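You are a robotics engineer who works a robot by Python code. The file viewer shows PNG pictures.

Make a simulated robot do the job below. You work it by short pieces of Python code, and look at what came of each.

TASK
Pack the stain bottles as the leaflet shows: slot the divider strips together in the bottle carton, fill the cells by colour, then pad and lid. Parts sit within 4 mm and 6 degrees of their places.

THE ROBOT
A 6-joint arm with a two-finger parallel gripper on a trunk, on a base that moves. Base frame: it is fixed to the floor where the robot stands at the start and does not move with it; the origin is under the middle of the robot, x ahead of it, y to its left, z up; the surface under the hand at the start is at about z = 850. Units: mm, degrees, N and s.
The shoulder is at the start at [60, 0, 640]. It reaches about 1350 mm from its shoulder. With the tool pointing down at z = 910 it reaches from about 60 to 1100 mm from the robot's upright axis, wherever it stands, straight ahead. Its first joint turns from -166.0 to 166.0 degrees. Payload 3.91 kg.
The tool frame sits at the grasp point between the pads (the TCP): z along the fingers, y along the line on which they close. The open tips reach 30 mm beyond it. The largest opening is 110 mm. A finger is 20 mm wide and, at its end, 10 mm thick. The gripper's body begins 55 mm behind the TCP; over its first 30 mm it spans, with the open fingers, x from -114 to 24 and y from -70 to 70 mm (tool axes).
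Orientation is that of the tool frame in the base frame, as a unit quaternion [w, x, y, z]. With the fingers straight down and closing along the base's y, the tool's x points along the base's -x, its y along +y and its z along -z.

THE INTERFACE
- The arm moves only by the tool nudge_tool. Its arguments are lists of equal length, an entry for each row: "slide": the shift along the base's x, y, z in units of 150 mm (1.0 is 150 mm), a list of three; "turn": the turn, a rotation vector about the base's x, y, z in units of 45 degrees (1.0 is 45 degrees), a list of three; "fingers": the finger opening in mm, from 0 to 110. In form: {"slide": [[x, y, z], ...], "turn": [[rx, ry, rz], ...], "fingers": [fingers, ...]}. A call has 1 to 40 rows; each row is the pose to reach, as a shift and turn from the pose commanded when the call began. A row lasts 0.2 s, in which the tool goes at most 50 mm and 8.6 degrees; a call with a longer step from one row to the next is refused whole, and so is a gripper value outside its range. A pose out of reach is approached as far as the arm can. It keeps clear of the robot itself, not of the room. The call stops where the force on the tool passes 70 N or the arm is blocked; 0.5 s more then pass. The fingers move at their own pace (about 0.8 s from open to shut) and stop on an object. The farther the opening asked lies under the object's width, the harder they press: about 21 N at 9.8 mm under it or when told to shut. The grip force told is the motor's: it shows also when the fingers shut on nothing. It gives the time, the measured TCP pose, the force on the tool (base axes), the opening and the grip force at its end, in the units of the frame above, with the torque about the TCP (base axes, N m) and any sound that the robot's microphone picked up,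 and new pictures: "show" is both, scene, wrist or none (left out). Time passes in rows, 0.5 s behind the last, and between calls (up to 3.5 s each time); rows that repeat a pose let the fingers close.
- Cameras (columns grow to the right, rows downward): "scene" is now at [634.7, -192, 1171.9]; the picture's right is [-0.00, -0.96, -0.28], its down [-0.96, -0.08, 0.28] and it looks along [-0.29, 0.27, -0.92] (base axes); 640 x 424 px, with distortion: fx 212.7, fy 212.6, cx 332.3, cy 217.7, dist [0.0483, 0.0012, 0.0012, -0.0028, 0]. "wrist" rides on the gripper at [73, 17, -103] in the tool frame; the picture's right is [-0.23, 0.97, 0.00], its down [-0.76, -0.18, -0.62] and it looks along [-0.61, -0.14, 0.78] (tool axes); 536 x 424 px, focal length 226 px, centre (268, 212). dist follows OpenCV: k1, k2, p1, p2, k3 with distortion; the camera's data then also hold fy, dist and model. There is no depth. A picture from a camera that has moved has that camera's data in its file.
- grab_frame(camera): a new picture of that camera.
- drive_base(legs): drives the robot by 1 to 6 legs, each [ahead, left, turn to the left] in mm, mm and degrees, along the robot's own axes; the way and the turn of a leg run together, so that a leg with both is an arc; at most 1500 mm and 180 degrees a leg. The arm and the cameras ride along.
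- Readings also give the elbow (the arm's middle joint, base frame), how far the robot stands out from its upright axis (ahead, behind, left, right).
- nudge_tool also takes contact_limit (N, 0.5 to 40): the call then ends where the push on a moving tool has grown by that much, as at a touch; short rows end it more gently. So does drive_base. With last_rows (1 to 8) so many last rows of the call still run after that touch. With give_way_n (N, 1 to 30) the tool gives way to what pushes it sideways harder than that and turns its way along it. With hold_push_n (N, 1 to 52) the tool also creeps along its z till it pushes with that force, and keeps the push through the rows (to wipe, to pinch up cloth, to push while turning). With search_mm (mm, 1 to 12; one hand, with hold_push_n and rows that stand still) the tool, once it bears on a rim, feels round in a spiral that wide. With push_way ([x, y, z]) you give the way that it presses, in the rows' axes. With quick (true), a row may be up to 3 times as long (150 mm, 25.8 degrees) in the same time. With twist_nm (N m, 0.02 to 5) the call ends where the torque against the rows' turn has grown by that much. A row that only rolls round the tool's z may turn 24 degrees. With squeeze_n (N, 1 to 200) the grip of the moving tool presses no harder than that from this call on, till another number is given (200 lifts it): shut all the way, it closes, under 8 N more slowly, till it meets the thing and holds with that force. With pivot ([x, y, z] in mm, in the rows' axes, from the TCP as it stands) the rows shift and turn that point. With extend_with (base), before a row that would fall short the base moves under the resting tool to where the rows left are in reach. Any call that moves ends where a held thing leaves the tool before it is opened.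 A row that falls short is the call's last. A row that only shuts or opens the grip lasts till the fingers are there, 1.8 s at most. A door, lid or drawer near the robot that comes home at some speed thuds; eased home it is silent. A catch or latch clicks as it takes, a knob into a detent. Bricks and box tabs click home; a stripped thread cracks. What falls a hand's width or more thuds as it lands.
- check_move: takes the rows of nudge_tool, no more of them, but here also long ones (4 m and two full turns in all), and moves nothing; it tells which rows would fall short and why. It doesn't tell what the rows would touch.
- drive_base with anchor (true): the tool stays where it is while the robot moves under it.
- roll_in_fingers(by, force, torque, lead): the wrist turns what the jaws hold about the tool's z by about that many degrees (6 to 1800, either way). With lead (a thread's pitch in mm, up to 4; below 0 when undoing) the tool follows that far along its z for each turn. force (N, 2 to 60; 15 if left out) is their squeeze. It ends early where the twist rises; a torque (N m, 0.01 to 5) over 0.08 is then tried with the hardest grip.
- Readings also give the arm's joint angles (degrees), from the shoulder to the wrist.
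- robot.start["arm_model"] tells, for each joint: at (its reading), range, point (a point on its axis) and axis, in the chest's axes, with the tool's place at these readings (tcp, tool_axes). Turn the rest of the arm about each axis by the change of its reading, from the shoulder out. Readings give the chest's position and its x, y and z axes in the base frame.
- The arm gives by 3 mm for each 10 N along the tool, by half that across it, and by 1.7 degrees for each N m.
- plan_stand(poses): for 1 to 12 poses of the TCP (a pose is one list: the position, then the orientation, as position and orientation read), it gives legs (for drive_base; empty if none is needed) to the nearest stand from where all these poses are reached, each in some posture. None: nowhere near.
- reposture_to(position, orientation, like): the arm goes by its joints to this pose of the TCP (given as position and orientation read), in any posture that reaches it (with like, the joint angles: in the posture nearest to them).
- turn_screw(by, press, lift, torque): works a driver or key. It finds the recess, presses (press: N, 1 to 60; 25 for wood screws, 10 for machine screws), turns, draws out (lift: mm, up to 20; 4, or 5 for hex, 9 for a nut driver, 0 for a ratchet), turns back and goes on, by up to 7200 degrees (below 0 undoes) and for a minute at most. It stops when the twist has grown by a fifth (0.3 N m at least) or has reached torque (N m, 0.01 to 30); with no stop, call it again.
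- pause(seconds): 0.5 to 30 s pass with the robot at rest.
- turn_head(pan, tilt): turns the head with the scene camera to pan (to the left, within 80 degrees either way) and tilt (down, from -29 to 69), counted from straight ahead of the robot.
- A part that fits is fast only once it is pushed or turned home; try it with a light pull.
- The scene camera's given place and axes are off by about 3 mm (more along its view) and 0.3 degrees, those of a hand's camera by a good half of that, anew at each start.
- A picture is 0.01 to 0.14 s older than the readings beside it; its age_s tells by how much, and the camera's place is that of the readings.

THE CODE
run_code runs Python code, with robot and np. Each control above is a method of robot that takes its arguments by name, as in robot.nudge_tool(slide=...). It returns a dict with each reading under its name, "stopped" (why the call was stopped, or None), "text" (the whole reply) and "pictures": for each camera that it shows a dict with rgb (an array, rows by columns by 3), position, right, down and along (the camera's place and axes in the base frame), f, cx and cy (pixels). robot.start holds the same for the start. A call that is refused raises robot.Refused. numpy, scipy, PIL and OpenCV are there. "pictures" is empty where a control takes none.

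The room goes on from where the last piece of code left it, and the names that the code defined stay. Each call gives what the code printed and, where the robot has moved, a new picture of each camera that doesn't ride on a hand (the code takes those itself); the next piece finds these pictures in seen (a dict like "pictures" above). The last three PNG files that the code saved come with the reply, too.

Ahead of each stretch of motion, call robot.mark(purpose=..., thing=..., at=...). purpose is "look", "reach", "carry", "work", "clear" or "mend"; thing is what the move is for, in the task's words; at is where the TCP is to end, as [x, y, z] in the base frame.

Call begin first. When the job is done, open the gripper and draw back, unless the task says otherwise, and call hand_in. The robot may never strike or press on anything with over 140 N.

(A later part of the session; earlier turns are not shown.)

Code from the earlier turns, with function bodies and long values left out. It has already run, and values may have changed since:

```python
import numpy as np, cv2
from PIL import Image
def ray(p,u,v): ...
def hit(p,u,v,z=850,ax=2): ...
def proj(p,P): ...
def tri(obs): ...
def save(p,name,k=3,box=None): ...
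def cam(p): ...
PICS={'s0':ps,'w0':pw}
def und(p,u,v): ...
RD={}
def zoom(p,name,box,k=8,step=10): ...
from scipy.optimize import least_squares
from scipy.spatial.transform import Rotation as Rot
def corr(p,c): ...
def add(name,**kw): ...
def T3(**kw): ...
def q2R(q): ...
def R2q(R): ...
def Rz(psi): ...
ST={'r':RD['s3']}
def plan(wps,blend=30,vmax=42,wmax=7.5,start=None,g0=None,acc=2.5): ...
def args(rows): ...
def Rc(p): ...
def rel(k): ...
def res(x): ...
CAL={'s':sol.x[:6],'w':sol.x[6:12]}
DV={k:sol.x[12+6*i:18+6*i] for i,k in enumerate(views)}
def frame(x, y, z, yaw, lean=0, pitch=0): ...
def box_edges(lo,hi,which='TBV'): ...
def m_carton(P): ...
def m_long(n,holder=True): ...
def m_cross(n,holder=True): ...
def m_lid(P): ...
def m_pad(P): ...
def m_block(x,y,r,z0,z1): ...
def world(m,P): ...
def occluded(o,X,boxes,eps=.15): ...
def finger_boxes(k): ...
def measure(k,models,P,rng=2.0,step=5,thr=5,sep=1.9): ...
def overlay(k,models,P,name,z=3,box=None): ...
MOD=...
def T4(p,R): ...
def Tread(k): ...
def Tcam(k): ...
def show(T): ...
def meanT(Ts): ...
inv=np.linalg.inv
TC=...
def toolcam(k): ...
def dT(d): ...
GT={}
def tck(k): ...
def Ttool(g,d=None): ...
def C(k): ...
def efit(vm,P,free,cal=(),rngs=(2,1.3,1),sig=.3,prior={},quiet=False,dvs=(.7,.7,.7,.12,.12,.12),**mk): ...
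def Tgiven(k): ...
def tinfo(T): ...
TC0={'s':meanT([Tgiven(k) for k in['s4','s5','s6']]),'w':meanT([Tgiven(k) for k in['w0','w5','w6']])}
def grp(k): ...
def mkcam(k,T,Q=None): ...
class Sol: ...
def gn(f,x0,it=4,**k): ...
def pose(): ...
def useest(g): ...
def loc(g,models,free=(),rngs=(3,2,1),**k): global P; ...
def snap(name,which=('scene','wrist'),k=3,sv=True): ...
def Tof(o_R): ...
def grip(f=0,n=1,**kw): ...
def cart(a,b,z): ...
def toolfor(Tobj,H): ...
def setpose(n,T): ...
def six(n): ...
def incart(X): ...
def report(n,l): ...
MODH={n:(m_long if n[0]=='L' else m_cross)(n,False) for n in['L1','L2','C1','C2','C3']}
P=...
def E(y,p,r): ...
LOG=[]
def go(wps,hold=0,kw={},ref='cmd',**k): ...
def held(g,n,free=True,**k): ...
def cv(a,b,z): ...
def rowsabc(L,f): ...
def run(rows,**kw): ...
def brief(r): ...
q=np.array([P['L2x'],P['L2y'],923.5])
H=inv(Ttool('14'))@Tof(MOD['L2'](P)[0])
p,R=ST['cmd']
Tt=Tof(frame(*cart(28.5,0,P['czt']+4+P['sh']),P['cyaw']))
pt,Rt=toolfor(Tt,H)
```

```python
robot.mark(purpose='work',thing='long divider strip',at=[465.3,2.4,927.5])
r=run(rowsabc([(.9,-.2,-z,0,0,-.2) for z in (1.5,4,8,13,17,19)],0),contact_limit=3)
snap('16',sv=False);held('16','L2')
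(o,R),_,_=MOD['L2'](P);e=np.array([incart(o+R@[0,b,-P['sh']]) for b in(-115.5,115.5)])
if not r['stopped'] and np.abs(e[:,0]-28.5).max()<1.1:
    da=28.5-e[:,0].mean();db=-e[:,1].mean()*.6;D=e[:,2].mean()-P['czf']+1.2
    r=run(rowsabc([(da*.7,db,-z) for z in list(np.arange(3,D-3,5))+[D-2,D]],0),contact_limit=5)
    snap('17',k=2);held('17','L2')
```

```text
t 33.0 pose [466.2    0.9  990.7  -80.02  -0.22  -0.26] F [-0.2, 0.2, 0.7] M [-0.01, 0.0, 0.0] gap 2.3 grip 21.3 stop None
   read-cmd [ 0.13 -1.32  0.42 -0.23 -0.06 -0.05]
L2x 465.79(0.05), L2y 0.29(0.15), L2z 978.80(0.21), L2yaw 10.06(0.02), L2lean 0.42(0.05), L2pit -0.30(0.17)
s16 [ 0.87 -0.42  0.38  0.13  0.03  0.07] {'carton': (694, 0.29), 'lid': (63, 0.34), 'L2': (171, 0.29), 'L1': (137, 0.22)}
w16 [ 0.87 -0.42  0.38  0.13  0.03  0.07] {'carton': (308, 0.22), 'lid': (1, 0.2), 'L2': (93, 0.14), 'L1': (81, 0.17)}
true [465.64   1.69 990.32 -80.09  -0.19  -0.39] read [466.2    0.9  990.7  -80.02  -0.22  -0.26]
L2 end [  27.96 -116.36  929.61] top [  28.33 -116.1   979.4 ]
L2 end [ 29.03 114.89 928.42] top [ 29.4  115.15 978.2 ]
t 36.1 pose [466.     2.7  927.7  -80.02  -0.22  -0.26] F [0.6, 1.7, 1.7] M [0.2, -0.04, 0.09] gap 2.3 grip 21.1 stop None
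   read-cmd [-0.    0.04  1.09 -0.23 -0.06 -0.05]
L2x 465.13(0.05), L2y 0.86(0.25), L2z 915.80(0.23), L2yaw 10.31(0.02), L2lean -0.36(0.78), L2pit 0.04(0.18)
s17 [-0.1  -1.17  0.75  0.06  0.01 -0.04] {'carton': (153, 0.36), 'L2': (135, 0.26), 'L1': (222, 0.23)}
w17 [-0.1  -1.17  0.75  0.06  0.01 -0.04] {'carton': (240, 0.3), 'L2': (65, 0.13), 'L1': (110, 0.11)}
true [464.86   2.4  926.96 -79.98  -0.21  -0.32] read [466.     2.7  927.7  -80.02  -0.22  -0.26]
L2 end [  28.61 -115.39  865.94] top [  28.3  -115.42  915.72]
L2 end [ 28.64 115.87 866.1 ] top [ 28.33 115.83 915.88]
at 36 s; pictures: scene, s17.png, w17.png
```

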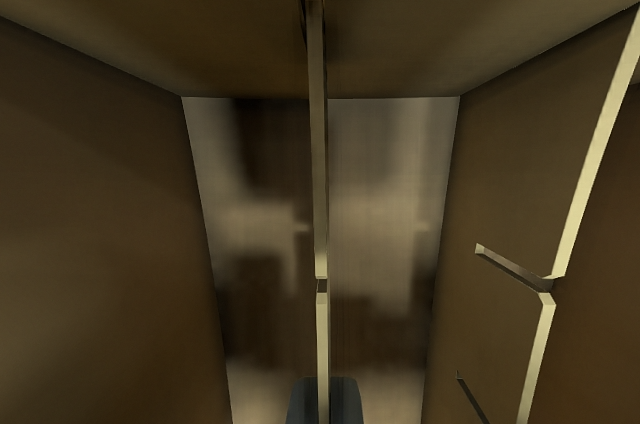

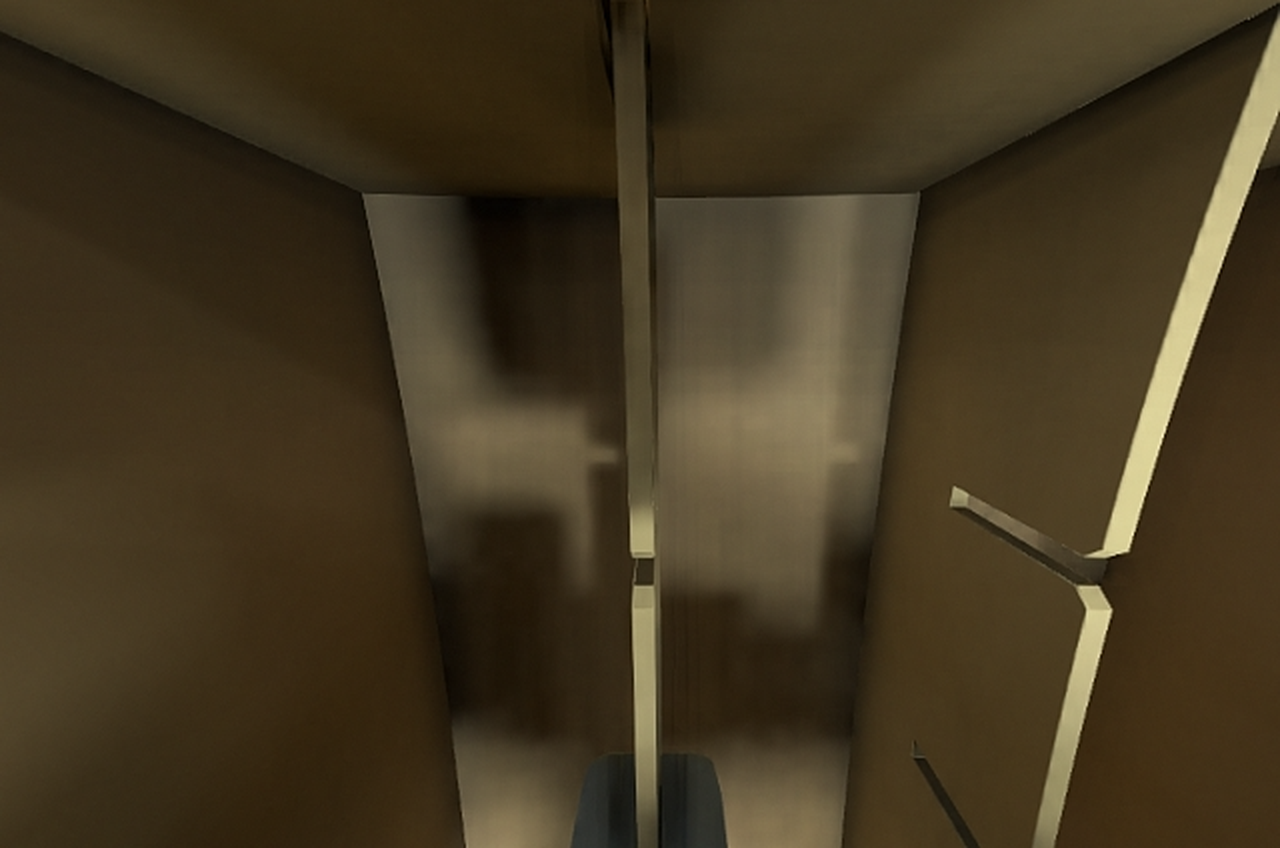

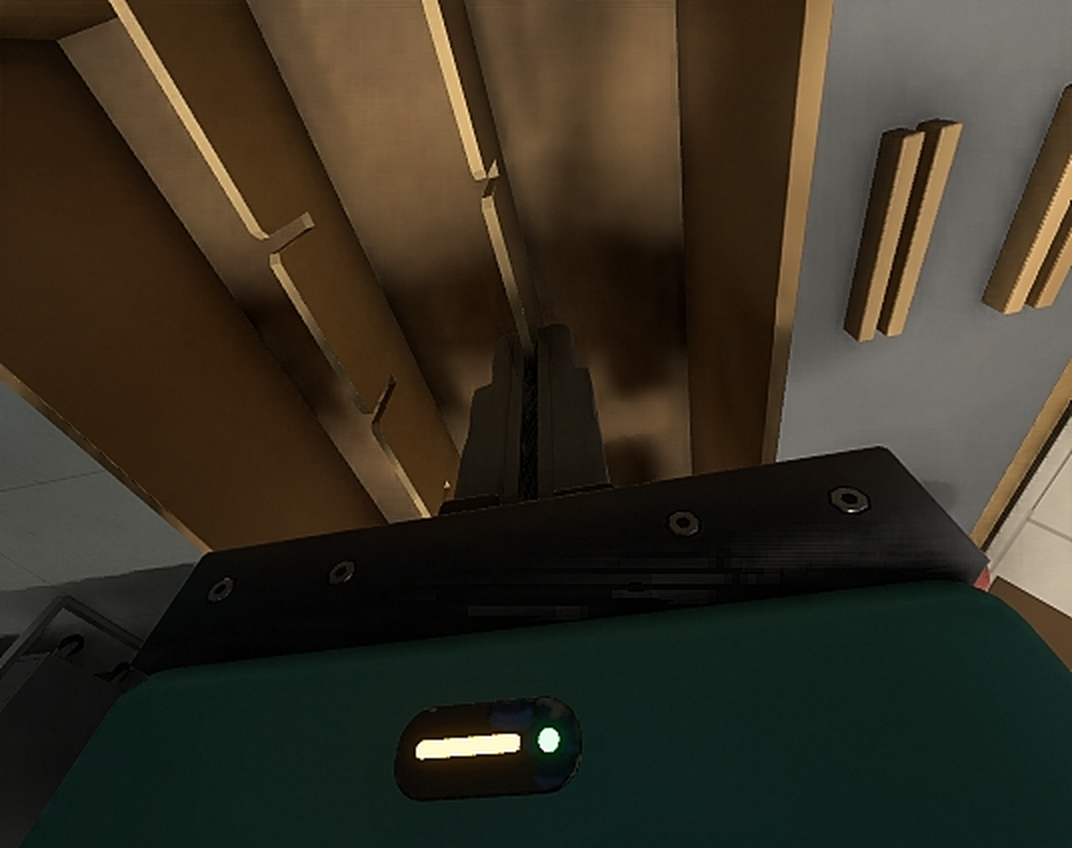

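```python
def pickstrip(n,tag):
    p,R=ST['cmd']
    robot.mark(purpose='clear',thing='divider strip',at=list(p+[0,0,70]))
    grip(16,1)
    q=np.array([P[n+'x'],P[n+'y'],923.5])
    robot.mark(purpose='reach',thing='cross divider strip',at=list(q))
    go([(p+[0,0,25],None,16),(p+[0,0,85],None,16),(q+[0,0,80],Rz(P[n+'yaw']-90),18),(q+[0,0,25],None,18),(q,None,16)],blend=[5,30,35,5],vmax=40,hold=1,acc=3)
    snap(tag,k=2)
pickstrip('C1','18')
P['L2lean']=0
loc('18',MOD,free=['Cl','C1x','C1y','C1yaw','C2x','C2y','C2yaw','C3x','C3y','C3yaw'],prior=dict(Cl=.5,C1x=1,C2x=1,C3x=1,C1y=1,C2y=1,C3y=1))
print('strip in tool',show(inv(Ttool('18'))@Tof(MOD['C1'](P)[0])))
overlay('s18',MOD,P,'s18.png',2);overlay('w18',MOD,P,'w18.png',2)
```

```text
t 36.6 pose [466.6    2.9  926.5  -80.02  -0.05  -0.41] F [-1.0, -0.3, -0.1] M [-0.03, -0.03, 0.02] gap 16.1 grip 0.1 stop None
   > mean force: [0.4, 0.03, 0.91]
   read-cmd [ 0.6   0.24 -0.11 -0.09  0.11 -0.05]
t 40.8 pose [ 645.   -264.7   924.    -79.45    0.09   -0.07] F [0.2, 0.8, -0.1] M [-0.02, 0.03, 0.0] gap 16.1 grip 0.1 stop None
   read-cmd [ 2.47 -1.36  0.5   0.07  0.09  0.16]
Cl 166.10(0.08), C1x 642.53(0.05), C1y -262.13(0.12), C1yaw 10.46(0.03), C2x 678.51(0.08), C2y -255.72(0.13), C2yaw 10.39(0.08), C3x 714.21(0.10), C3y -248.94(0.15), C3yaw 9.88(0.08)
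s18 [ 0.29 -0.09  0.12 -0.33  0.11  0.01] {'lid': (123, 0.56), 'pad': (45, 0.45), 'C1': (93, 0.28), 'C3': (34, 0.46), 'C2': (27, 0.24)}
w18 [ 0.29 -0.09  0.12 -0.33  0.11  0.01] {'lid': (74, 0.55), 'pad': (80, 0.31), 'C1': (97, 0.17), 'C3': (92, 0.56), 'C2': (86, 0.15)}
true [ 644.86 -264.43  923.88  -79.46    0.19    0.26] read [ 645.   -264.7   924.    -79.45    0.09   -0.07]
strip in tool [   2.65   -1.92   11.8  -127.17 -127.35   -0.47]
at 41 s; pictures: scene, s18.png, w18.png
```

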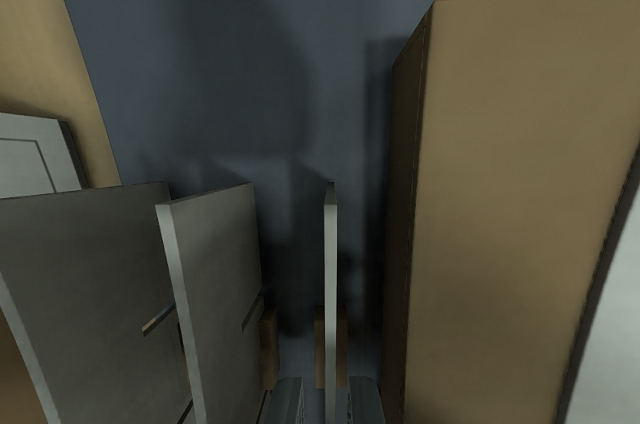

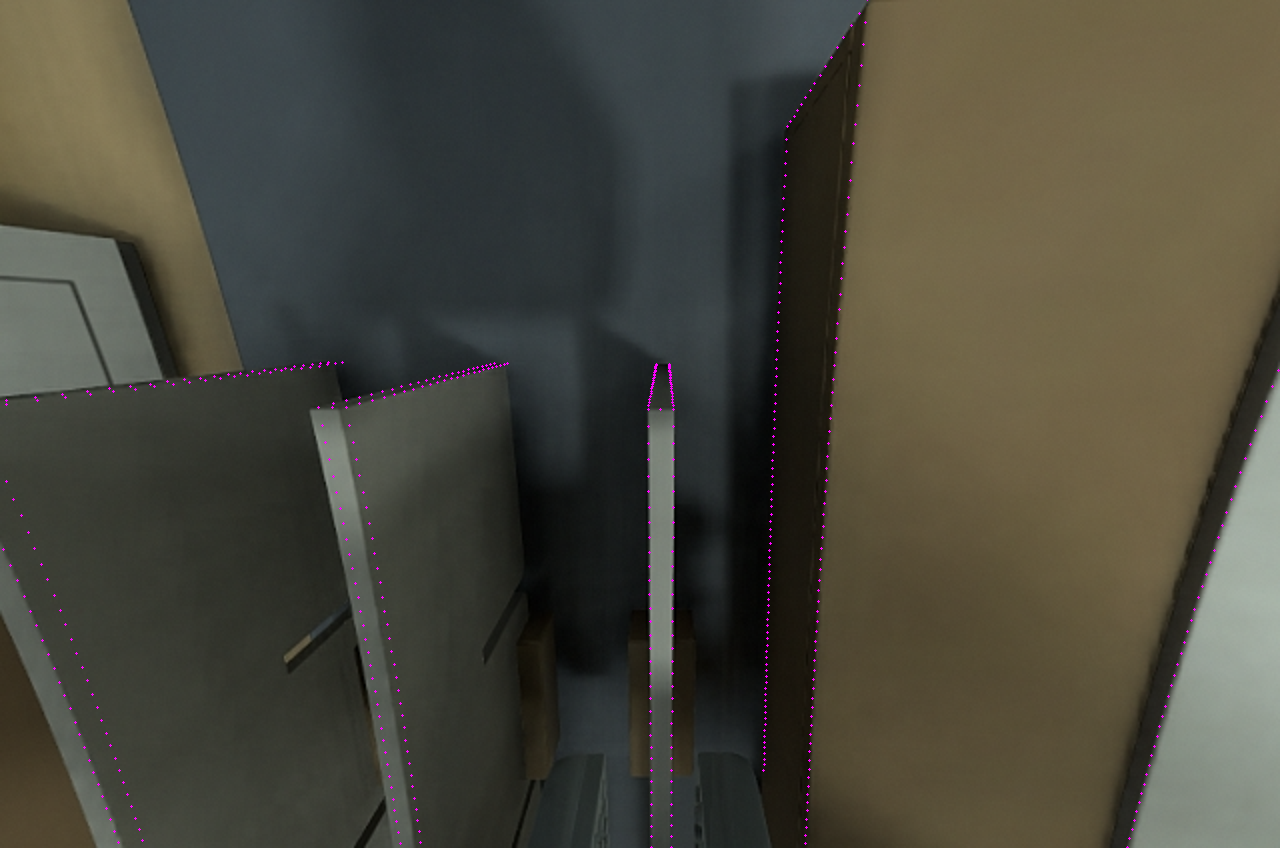

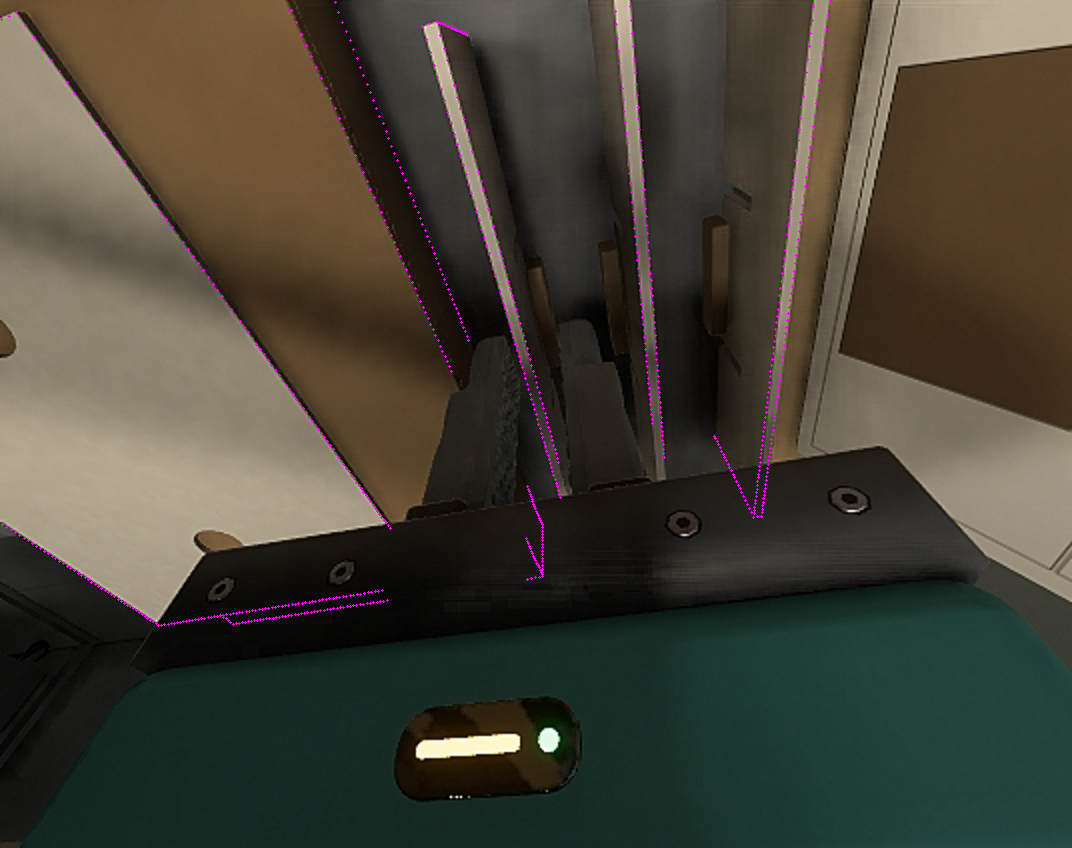

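```python
def m_cross(n,holder=True):
    def f(P):
        l,t,h,p,sw=P['Cl']/2,P['st']/2,P['sh'],P['pitchL']/2,P['sw']/2
        F=frame(P[n+'x'],P[n+'y'],P.get(n+'z',P['zm']+h),P[n+'yaw'],P.get(n+'lean',0),P.get(n+'pit',0))
        E=box_edges((-t,-l,-h),(t,l,0),'TV');B=[((-t,-l,-h/2),(t,l,0))]
        for b0,b1 in[(-l,-p-sw),(-p+sw,p-sw),(p+sw,l)]:
            B.append(((-t,b0,-h),(t,b1,-h/2+.5)));E+=[[(s*t,b0+2,-h),(s*t,b1-2,-h)] for s in(-1,1)]
        for b in(-p-sw,-p+sw,p-sw,p+sw): E+=[[(s*t,b,-h+4),(s*t,b,-h/2)] for s in(-1,1)]
        if holder:B+=[((-9,-26,-h),(-t-.01,26,-h+14)),((t+.01,-26,-h),(9,26,-h+14))]
        return F,E,B
    return f
for n in['C1','C2','C3']:MOD[n]=m_cross(n);MODH[n]=m_cross(n,False)
P.update(C2x=677.95,C2y=-255.68,C3x=713.37,C3y=-249.23,C2yaw=10.35,C3yaw=10.35,Cl=166.1)
def closeon(n,g,g2):
    global H
    Hh=inv(Ttool(g))@Tof(MOD[n](P)[0]);dy=(Hh@[0,0,-10,1])[1];d=Ttool(g)[:3,1]*dy*.85
    run([np.r_[d,0,0,0,10],np.r_[d,0,0,0,0]]) if abs(dy)>.6 else grip(0,1)
    snap(g2,sv=False)
    P[n+'z']=P['zm']+P['sh'];P[n+'pit']=0
    loc(g2,{n:MOD[n]},free=six(n),prior={n+'z':.3,n+'pit':.2,n+'lean':.5,n+'x':.5,n+'y':.3},rngs=(4,2,1))
    H=inv(Ttool(g2))@Tof(MOD[n](P)[0]);print('in hand',show(H));MOD[n]=MODH[n]
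def carrycross(n,b,tag):
    p,R=ST['cmd']
    Tt=Tof(frame(*cart(0,b,P['czt']+4+P['sh']),P['cyaw']+90))
    pt,Rt=toolfor(Tt,H);print(pt)
    robot.mark(purpose='carry',thing='cross divider strip',at=list(pt+[0,0,-81]))
    go([(p+[0,0,25],None,0),(p+[0,0,115],None,0),(pt+[0,0,25],Rt,0),(pt,Rt,0)],blend=[5,25,18],vmax=38,hold=2,acc=3)
    snap(tag,k=2);held(tag,n)
closeon('C1','18','19')
carrycross('C1',57.2,'20')
overlay('s20',MOD,P,'s20.png',2);overlay('w20',MOD,P,'w20.png',2)
```

```text
t 41.3 pose [ 642.4  -265.2   922.5   -79.45    0.18   -0.15] F [0.6, 0.0, 0.6] M [-0.01, 0.02, -0.02] gap 2.1 grip 21.0 stop None
   read-cmd [ 1.5  -1.56 -0.99  0.15  0.18  0.16]
C1x 642.37(0.43), C1y -262.21(0.28), C1z 912.14(0.28), C1yaw 10.62(0.12), C1lean 0.40(0.13), C1pit -0.00(0.13)
s19 [ 0.41  0.46  0.33 -0.02  0.    0.  ] {'C1': (105, 0.22)}
w19 [ 0.41  0.46  0.33 -0.02  0.    0.  ] {'C1': (93, 0.15)}
true [ 642.77 -264.71  922.17  -79.45    0.18   -0.13] read [ 642.4  -265.2   922.5   -79.45    0.18   -0.15]
in hand [   2.5     0.08   10.04 -127.3  -127.16   -0.51]
[ 429.57   52.18 1008.09]
t 46.2 pose [ 430.1    51.8  1006.7    10.33    0.09    0.24] F [-0.2, 0.3, 0.7] M [0.04, -0.02, -0.02] gap 1.9 grip 20.6 stop None
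   > mean force: [-0.12, -0.14, -0.3]
   read-cmd [ 0.53 -0.38 -1.39 -0.02 -0.09  0.07]
C1x 427.23(0.29), C1y 50.23(0.09), C1z 995.37(0.48), C1yaw 100.60(0.05), C1lean -1.23(0.08), C1pit -1.31(0.32)
s20 [ 1.31 -0.5  -1.62 -0.57  0.01 -0.19] {'lid': (5, 0.25), 'L1': (81, 0.82), 'C1': (54, 0.32), 'carton': (363, 0.59), 'L2': (62, 0.61)}
w20 [ 1.31 -0.5  -1.62 -0.57  0.01 -0.19] {'lid': (25, 0.51), 'pad': (43, 0.76), 'L2': (57, 0.21), 'L1': (90, 0.19), 'C1': (83, 0.21), 'carton': (559, 0.39), 'C3': (3, 0.32), 'C2': (10, 0.33)}
true [ 428.9    51.07 1008.32   10.52    0.1     0.8 ] read [ 430.1    51.8  1006.7    10.33    0.09    0.24]
C1 end [ 84.04  56.99 947.51] top [ 82.9   55.92 997.27]
C1 end [-82.02  56.28 943.71] top [-83.15  55.21 993.47]
at 46 s; pictures: scene, s20.png, w20.png
```

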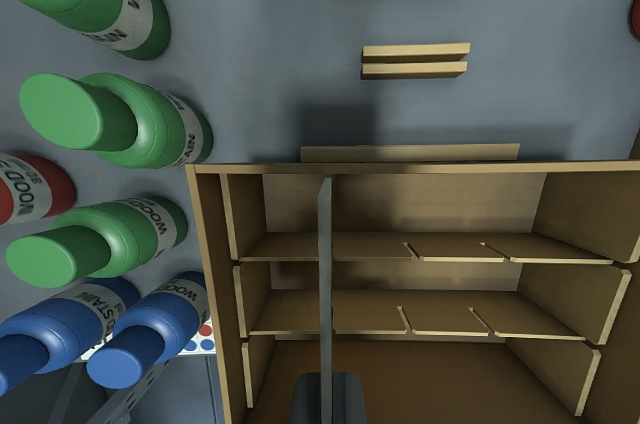

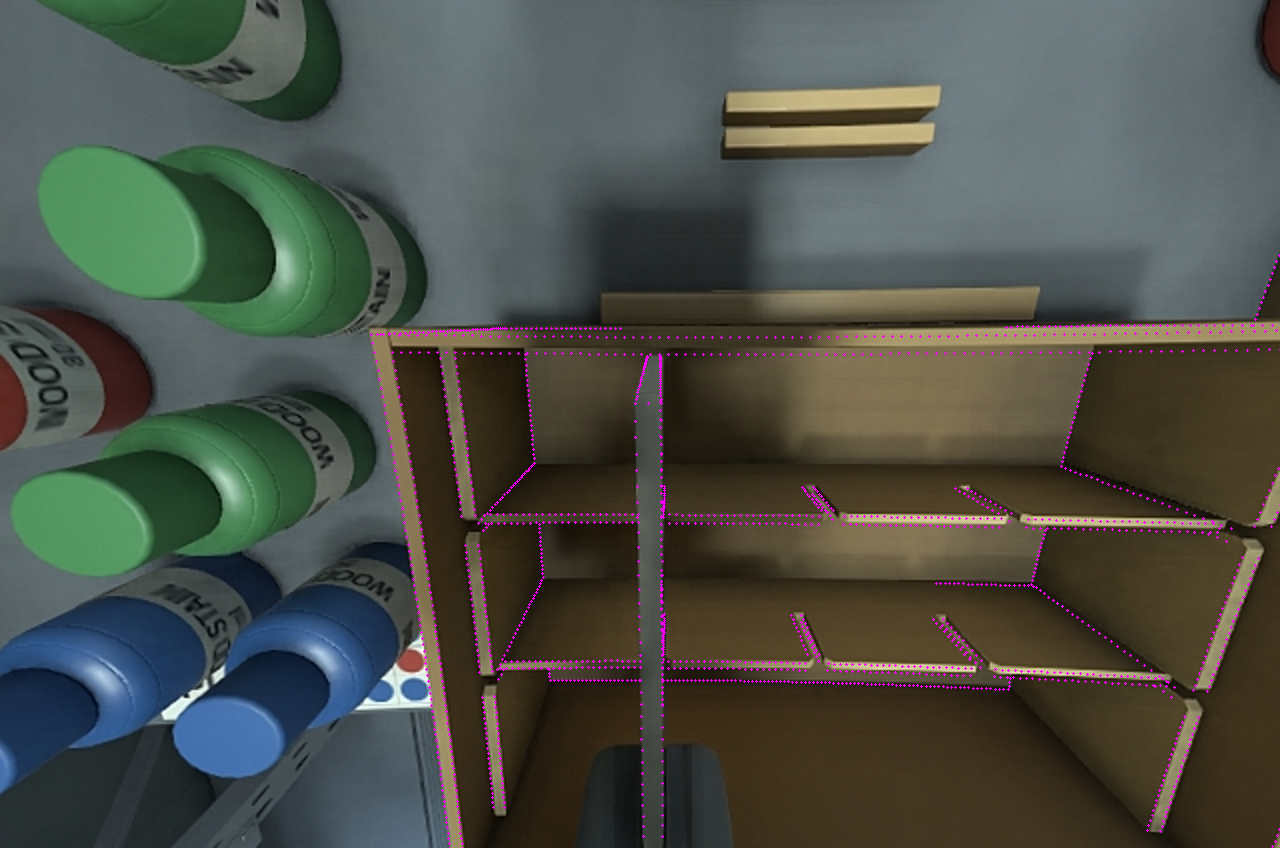

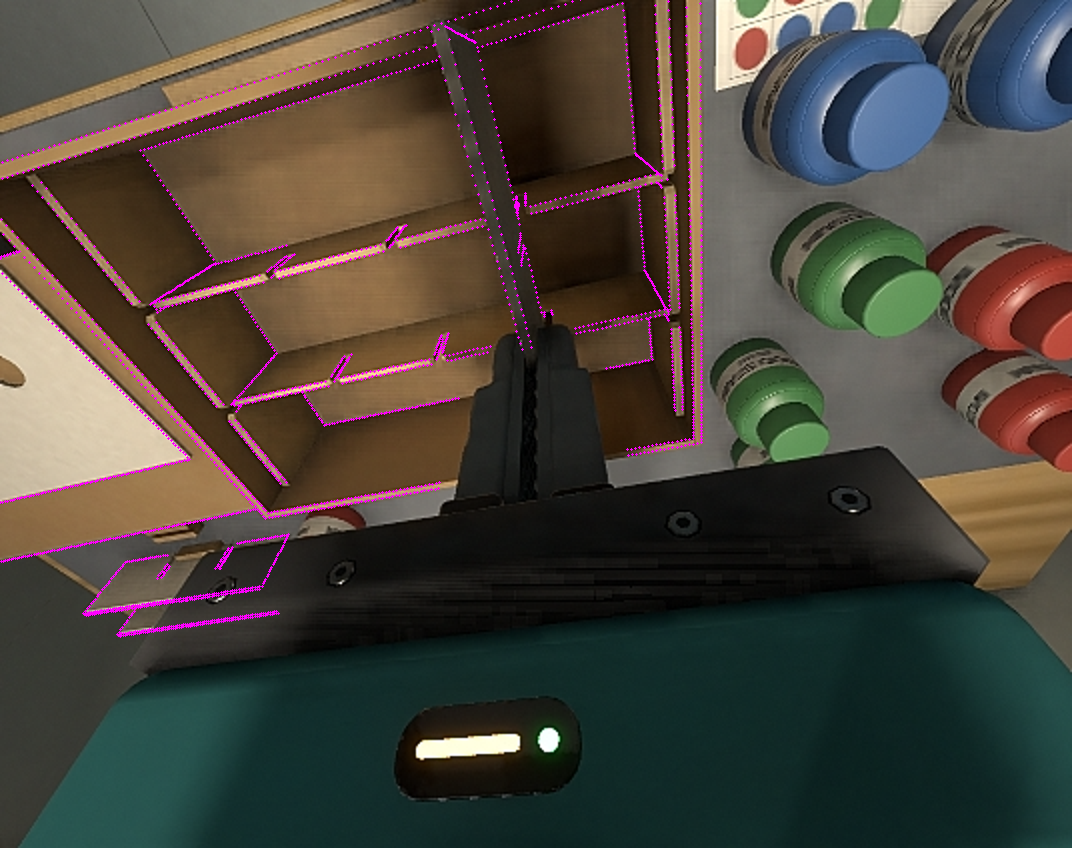

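```python
for k in['s9','s15','s18','s20']:print(k,RD[k]['head pan, tilt'],*rel(k))
HD={}
def headT(h):
    piv=np.array([-84.5,0,-130.]);R=Rot.from_euler('XY',h[:2],degrees=True).as_matrix();return T4(piv-R@piv,R)
def camT(k,d=None,h=None,tc=None):
    tc=tc or TC;g=grp(k);T=Ttool(g,d)
    return T@tc['w'] if k[0]=='w' else T@headT(HD.get(g,np.zeros(2)) if h is None else h)@tc[tck(k)]
def C(k):
    if k in('s0','s1','s2','s3'): return corr(PICS[k],CAL['s']+DV.get(k,0))
    return mkcam(k,camT(k))
src3=r'''
def efit(vm,P,free,cal=(),rngs=(2,1.3,1),sig=.3,prior={},quiet=False,dvs=(.7,.7,.7,.12,.12,.12,.7,.7),**mk):
    ks=list(vm);gs=sorted({grp(k) for k in ks});P1=dict(P);P0=dict(P);nf=len(free);nc=6*len(cal)
    for rng in rngs:
        M={}
        for k in ks:
            ob=measure(k,vm[k],P1,rng,**mk);M[k]={}
            for n in {o[0] for o in ob}:
                A=np.array([o[1:] for o in ob if o[0]==n]);cnt=np.bincount(A[:,0].astype(int))[A[:,0].astype(int)]
                M[k][n]=(A,np.minimum(1,np.sqrt(8/cnt))*np.minimum(1,A[:,6]/15))
        x0=np.r_[[P1[f] for f in free],np.zeros(nc),np.ravel([np.r_[GT.get(g,np.zeros(6)),HD.get(g,np.zeros(2))] for g in gs])]
        def rs(x,det=False):
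            Q=dict(P1);Q.update(zip(free,x[:nf]));tc=dict(TC);r=[];cache={};dd={}
            for i,c in enumerate(cal):
                tc[c]=TC[c]@dT(x[nf+6*i:nf+6*i+6]);r.append(show(inv(TC0[c])@tc[c])/([1.2,1.2,2,.2,.2,.2] if c=='w' else [2,2,3.5,.3,.3,.3]))
            D=dict(zip(gs,x[nf+nc:].reshape(-1,8)))
            for k in ks:
                d=D[grp(k)];p=mkcam(k,camT(k,d[:6],d[6:],tc),Q)
                for n,(A,w) in M[k].items():
                    m=vm[k][n]
                    if m not in cache:cache[m]=world(m,Q)
                    E=cache[m][A[:,0].astype(int)];X=E[:,0]+A[:,1:2]*(E[:,1]-E[:,0])
                    e=((proj(p,X)-A[:,2:4])*A[:,4:6]).sum(1);r.append(e*w/sig);dd[k,n]=e
            for g in gs:r.append((D[g]-np.r_[np.zeros(6),HP.get(g,np.zeros(2))])/(np.r_[dvs[:6],.04,.04] if g in HP else dvs))
            r.append([(Q[f]-P0[f])/prior.get(f,5.) for f in free])
            return dd if det else np.concatenate(r)
        sol=gn(rs,x0);x=sol.x;P1.update(zip(free,x[:nf]))
        dd=rs(x,True)
        for i,c in enumerate(cal):TC[c]=TC[c]@dT(x[nf+6*i:nf+6*i+6])
        for g,d in zip(gs,x[nf+nc:].reshape(-1,8)):GT[g]=d[:6];HD[g]=d[6:]
    sd=np.sqrt(np.diag(np.linalg.pinv(sol.jac.T@sol.jac)))
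    if not quiet:
        print(', '.join('%s %.2f(%.2f)'%(f,P1[f],s) for f,s in zip(free,sd)))
        for c in cal:print('TC',c,show(TC[c]))
        for k in ks:print(k,GT[grp(k)] if k[0]=='w' else HD[grp(k)],{n:(len(e),round(float(np.sqrt((e**2).mean())),2)) for (kk,n),e in dd.items() if kk==k})
    return P1
'''
exec(src3);HP={}
# head play from the finger tip corners
def tipcorners(k):
    g=RD[k]['finger_gap']/2+P['tipy'];return np.array([[-P['tipx'],s*g,P['tipz']] for s in(1,-1)])
def fingerprofile(k):
    im=PICS[k]['rgb'].astype(float);return im
import matplotlib
for k in['s9','s15','s17','s19','s20']: zoom(PICS[k],'t_'+k+'.png',(280,362,375,410),8)
im=np.vstack([np.array(Image.open('t_'+k+'.png')) for k in['s15','s19','s20']]);Image.fromarray(np.clip(im*1.8,0,255).astype(np.uint8)).save('tips.png')
```

```text
s9 [0.1, 15.0] [-86.89   0.18 -36.24] [-11.83  11.72 -89.54]
s15 [0.1, 15.0] [-86.32  -0.06 -37.18] [-11.72  11.78 -89.47]
s18 [0.1, 15.0] [-85.41  -1.01 -35.33] [-11.84  11.79 -89.45]
s20 [0.1, 15.0] [-85.54   0.21 -37.34] [-11.93  11.7  -89.46]
Traceback (most recent call last):
  File "code28", line 55, in <module>
    import matplotlib
ModuleNotFoundError: No module named 'matplotlib'
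at 46 s; pictures: none, as the robot has not moved
```

```python
def gradimg(k):
    g=PICS[k]['rgb'].astype(np.float32);g=cv2.GaussianBlur(g,(0,0),.7)
    return np.sqrt((cv2.Sobel(g,-1,1,0)**2+cv2.Sobel(g,-1,0,1)**2).sum(2))
def headinit(g,shift):
    X=np.array([-P['tipx'],0,P['tipz']]);k='s'+g
    u0=proj(mkcam(k,TC['s']),X)
    HD[g]=least_squares(lambda h:proj(mkcam(k,headT(h)@TC['s']),X)-u0-shift,[0.,0.]).x;print('head',HD[g])
for k in['s9','s15','s17','s19','s20']: zoom(PICS[k],'t_'+k+'.png',(280,362,375,410),8)
im=np.vstack([np.array(Image.open('t_'+k+'.png')) for k in['s15','s19','s20']]);Image.fromarray(np.clip(im*1.8,0,255).astype(np.uint8)).save('tips.png')
headinit('20',[3,-4.7]);GT.pop('20');print('H',show(H))
held('20','C1');print(show(inv(Ttool('20'))@Tof(MOD['C1'](P)[0])))
overlay('s20',MOD,P,'s20.png',2);overlay('w20',MOD,P,'w20.png',2)
```

```text
head [-0.41  0.51]
H [   2.5     0.08   10.04 -127.3  -127.16   -0.51]
C1x 427.13(0.12), C1y 51.68(0.06), C1z 995.93(0.46), C1yaw 100.41(0.05), C1lean -0.35(0.08), C1pit -0.32(0.22)
s20 [-0.2   0.38] {'lid': (4, 0.29), 'L1': (120, 0.24), 'C1': (60, 0.28), 'carton': (510, 0.61), 'L2': (127, 0.29)}
w20 [ 1.32  0.61 -0.06  0.07 -0.22 -0.05] {'lid': (24, 0.45), 'pad': (43, 0.11), 'L2': (58, 0.35), 'L1': (88, 0.2), 'C1': (86, 0.27), 'carton': (557, 0.28), 'C3': (3, 0.31), 'C2': (7, 0.61)}
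true [ 428.69   52.17 1006.76   10.37   -0.12    0.17] read [ 430.1    51.8  1006.7    10.33    0.09    0.24]
C1 end [ 83.37  57.43 946.62] top [ 83.09  57.13 996.4 ]
C1 end [-82.73  57.19 945.67] top [-83.01  56.89 995.46]
[  1.65  -0.23  10.83 127.13 127.06   0.03]
at 46 s; pictures: tips.png, s20.png, w20.png
```

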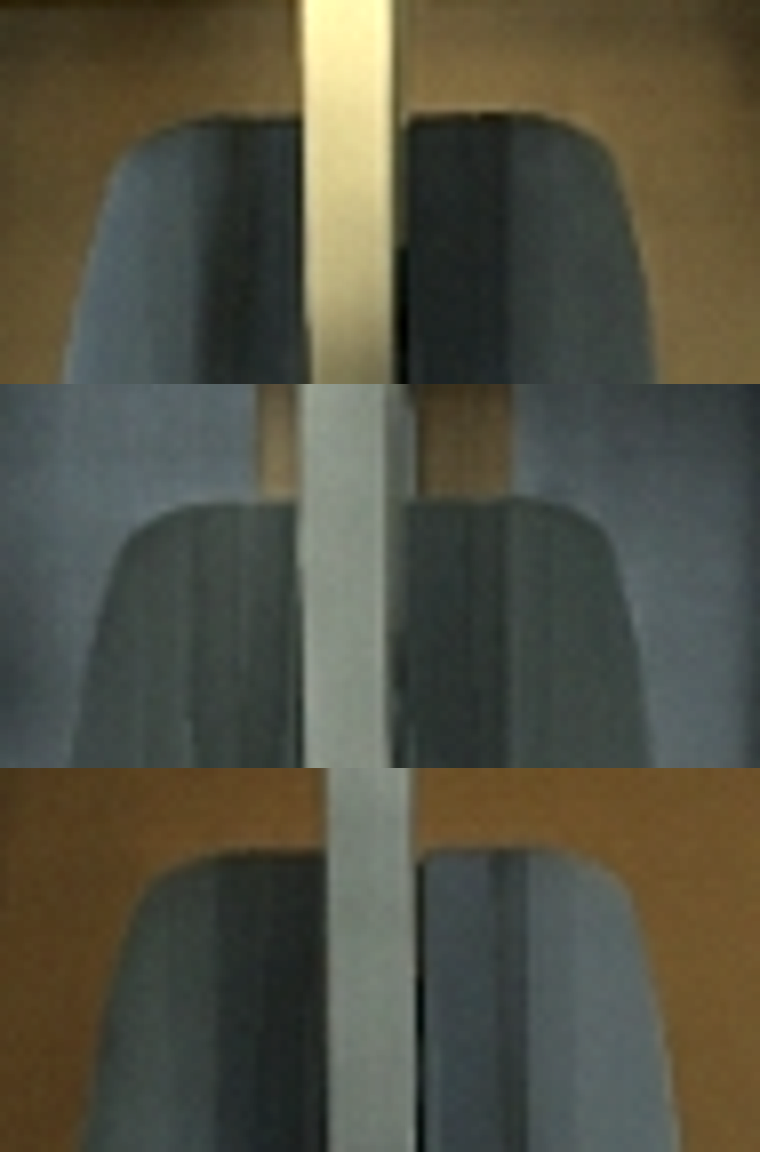

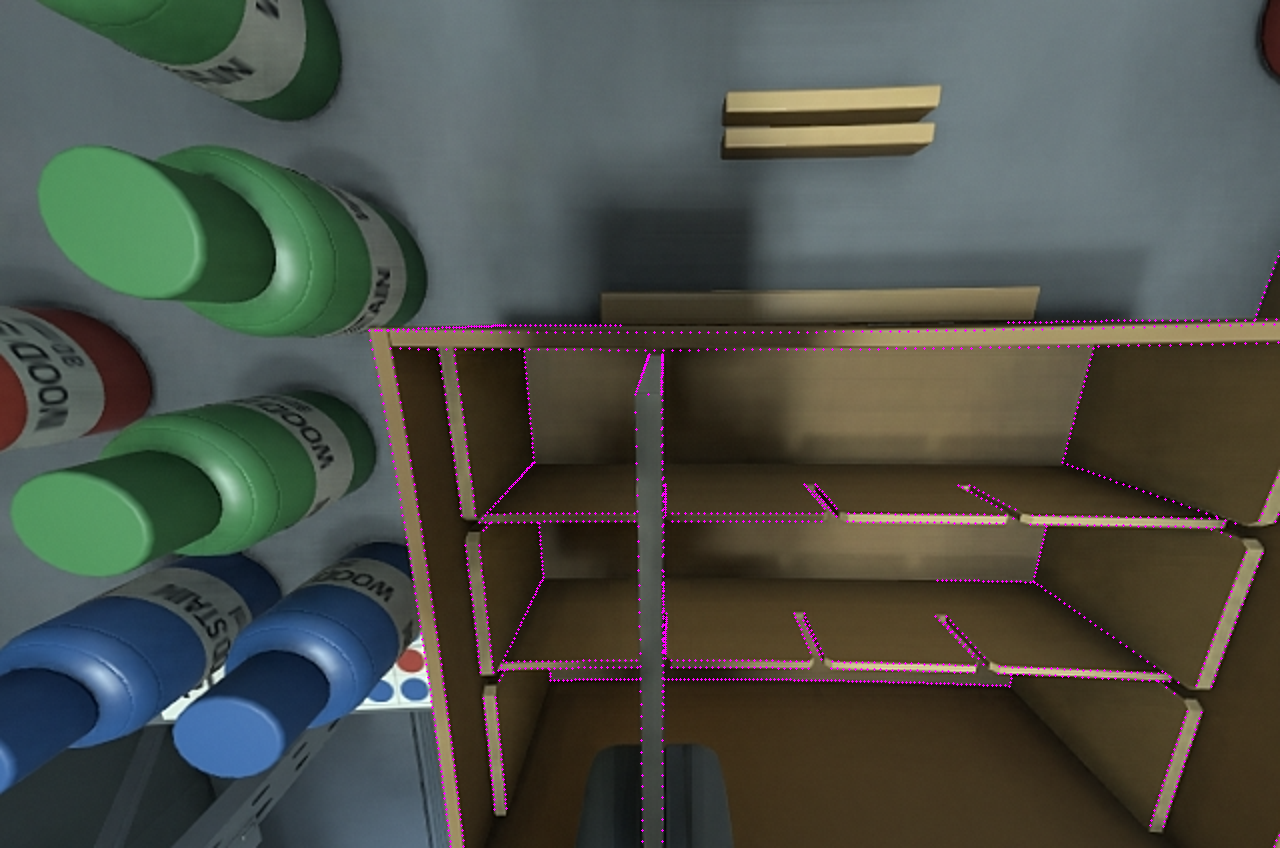

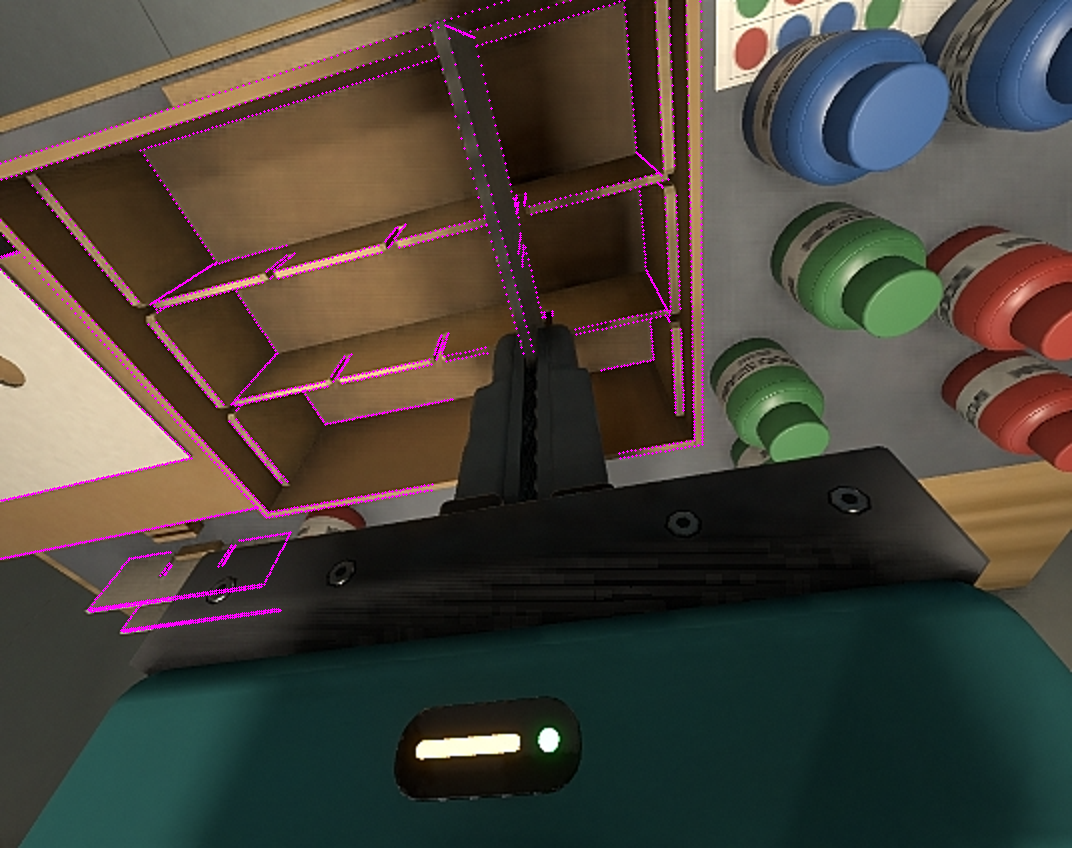

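```python
MS={k:MOD[k] for k in['carton','L1','L2','lid','pad']}
MS['hold']=lambda P:(lambda F,E,B:(F,[],B))(*MOD['C1'](P))
g0,h0=GT['20'].copy(),HD['20'].copy()
efit({'w20':MS},P,[],rngs=(2,1.5,1),dvs=(3,3,3,1,1,1,.01,.01));Tw=Ttool('20');gw=GT['20'].copy()
HD['20']=np.zeros(2);HP['20']=np.zeros(2);GT['20']=show(dT(gw)@headT([-.41,.51]))
efit({'s20':MS},P,[],rngs=(3,2,1.5,1),dvs=(3,3,3,1,1,1,.01,.01));Ts=Ttool('20')
D=inv(Tw)@Ts;print('head dev in tool',show(D),'in camera',show(inv(TC['s'])@D@TC['s']))
X=np.array([-P['tipx'],0,P['tipz']]);print(proj(mkcam('s20',D@TC['s']),X)-proj(mkcam('s20',TC['s']),X))
overlay('s20',MS,P,'s20.png',3,(150,130,640,424))
HP.pop('20');GT['20']=g0;HD['20']=h0
```

```text
w20 [ 0.94  0.34 -0.52 -0.08  0.04 -0.09] {'lid': (25, 0.14), 'pad': (43, 0.12), 'L1': (91, 0.17), 'carton': (561, 0.19), 'L2': (58, 0.29)}

s20 [-0.  0.] {'carton': (526, 0.47), 'lid': (5, 0.72), 'L2': (127, 0.41), 'L1': (120, 0.22)}
head dev in tool [1.55 0.92 0.11 0.03 0.02 0.02] in camera [-0.9   1.45  0.53 -0.02  0.03  0.03]
[ 2.31 -3.07]
at 46 s; pictures: s20.png
```

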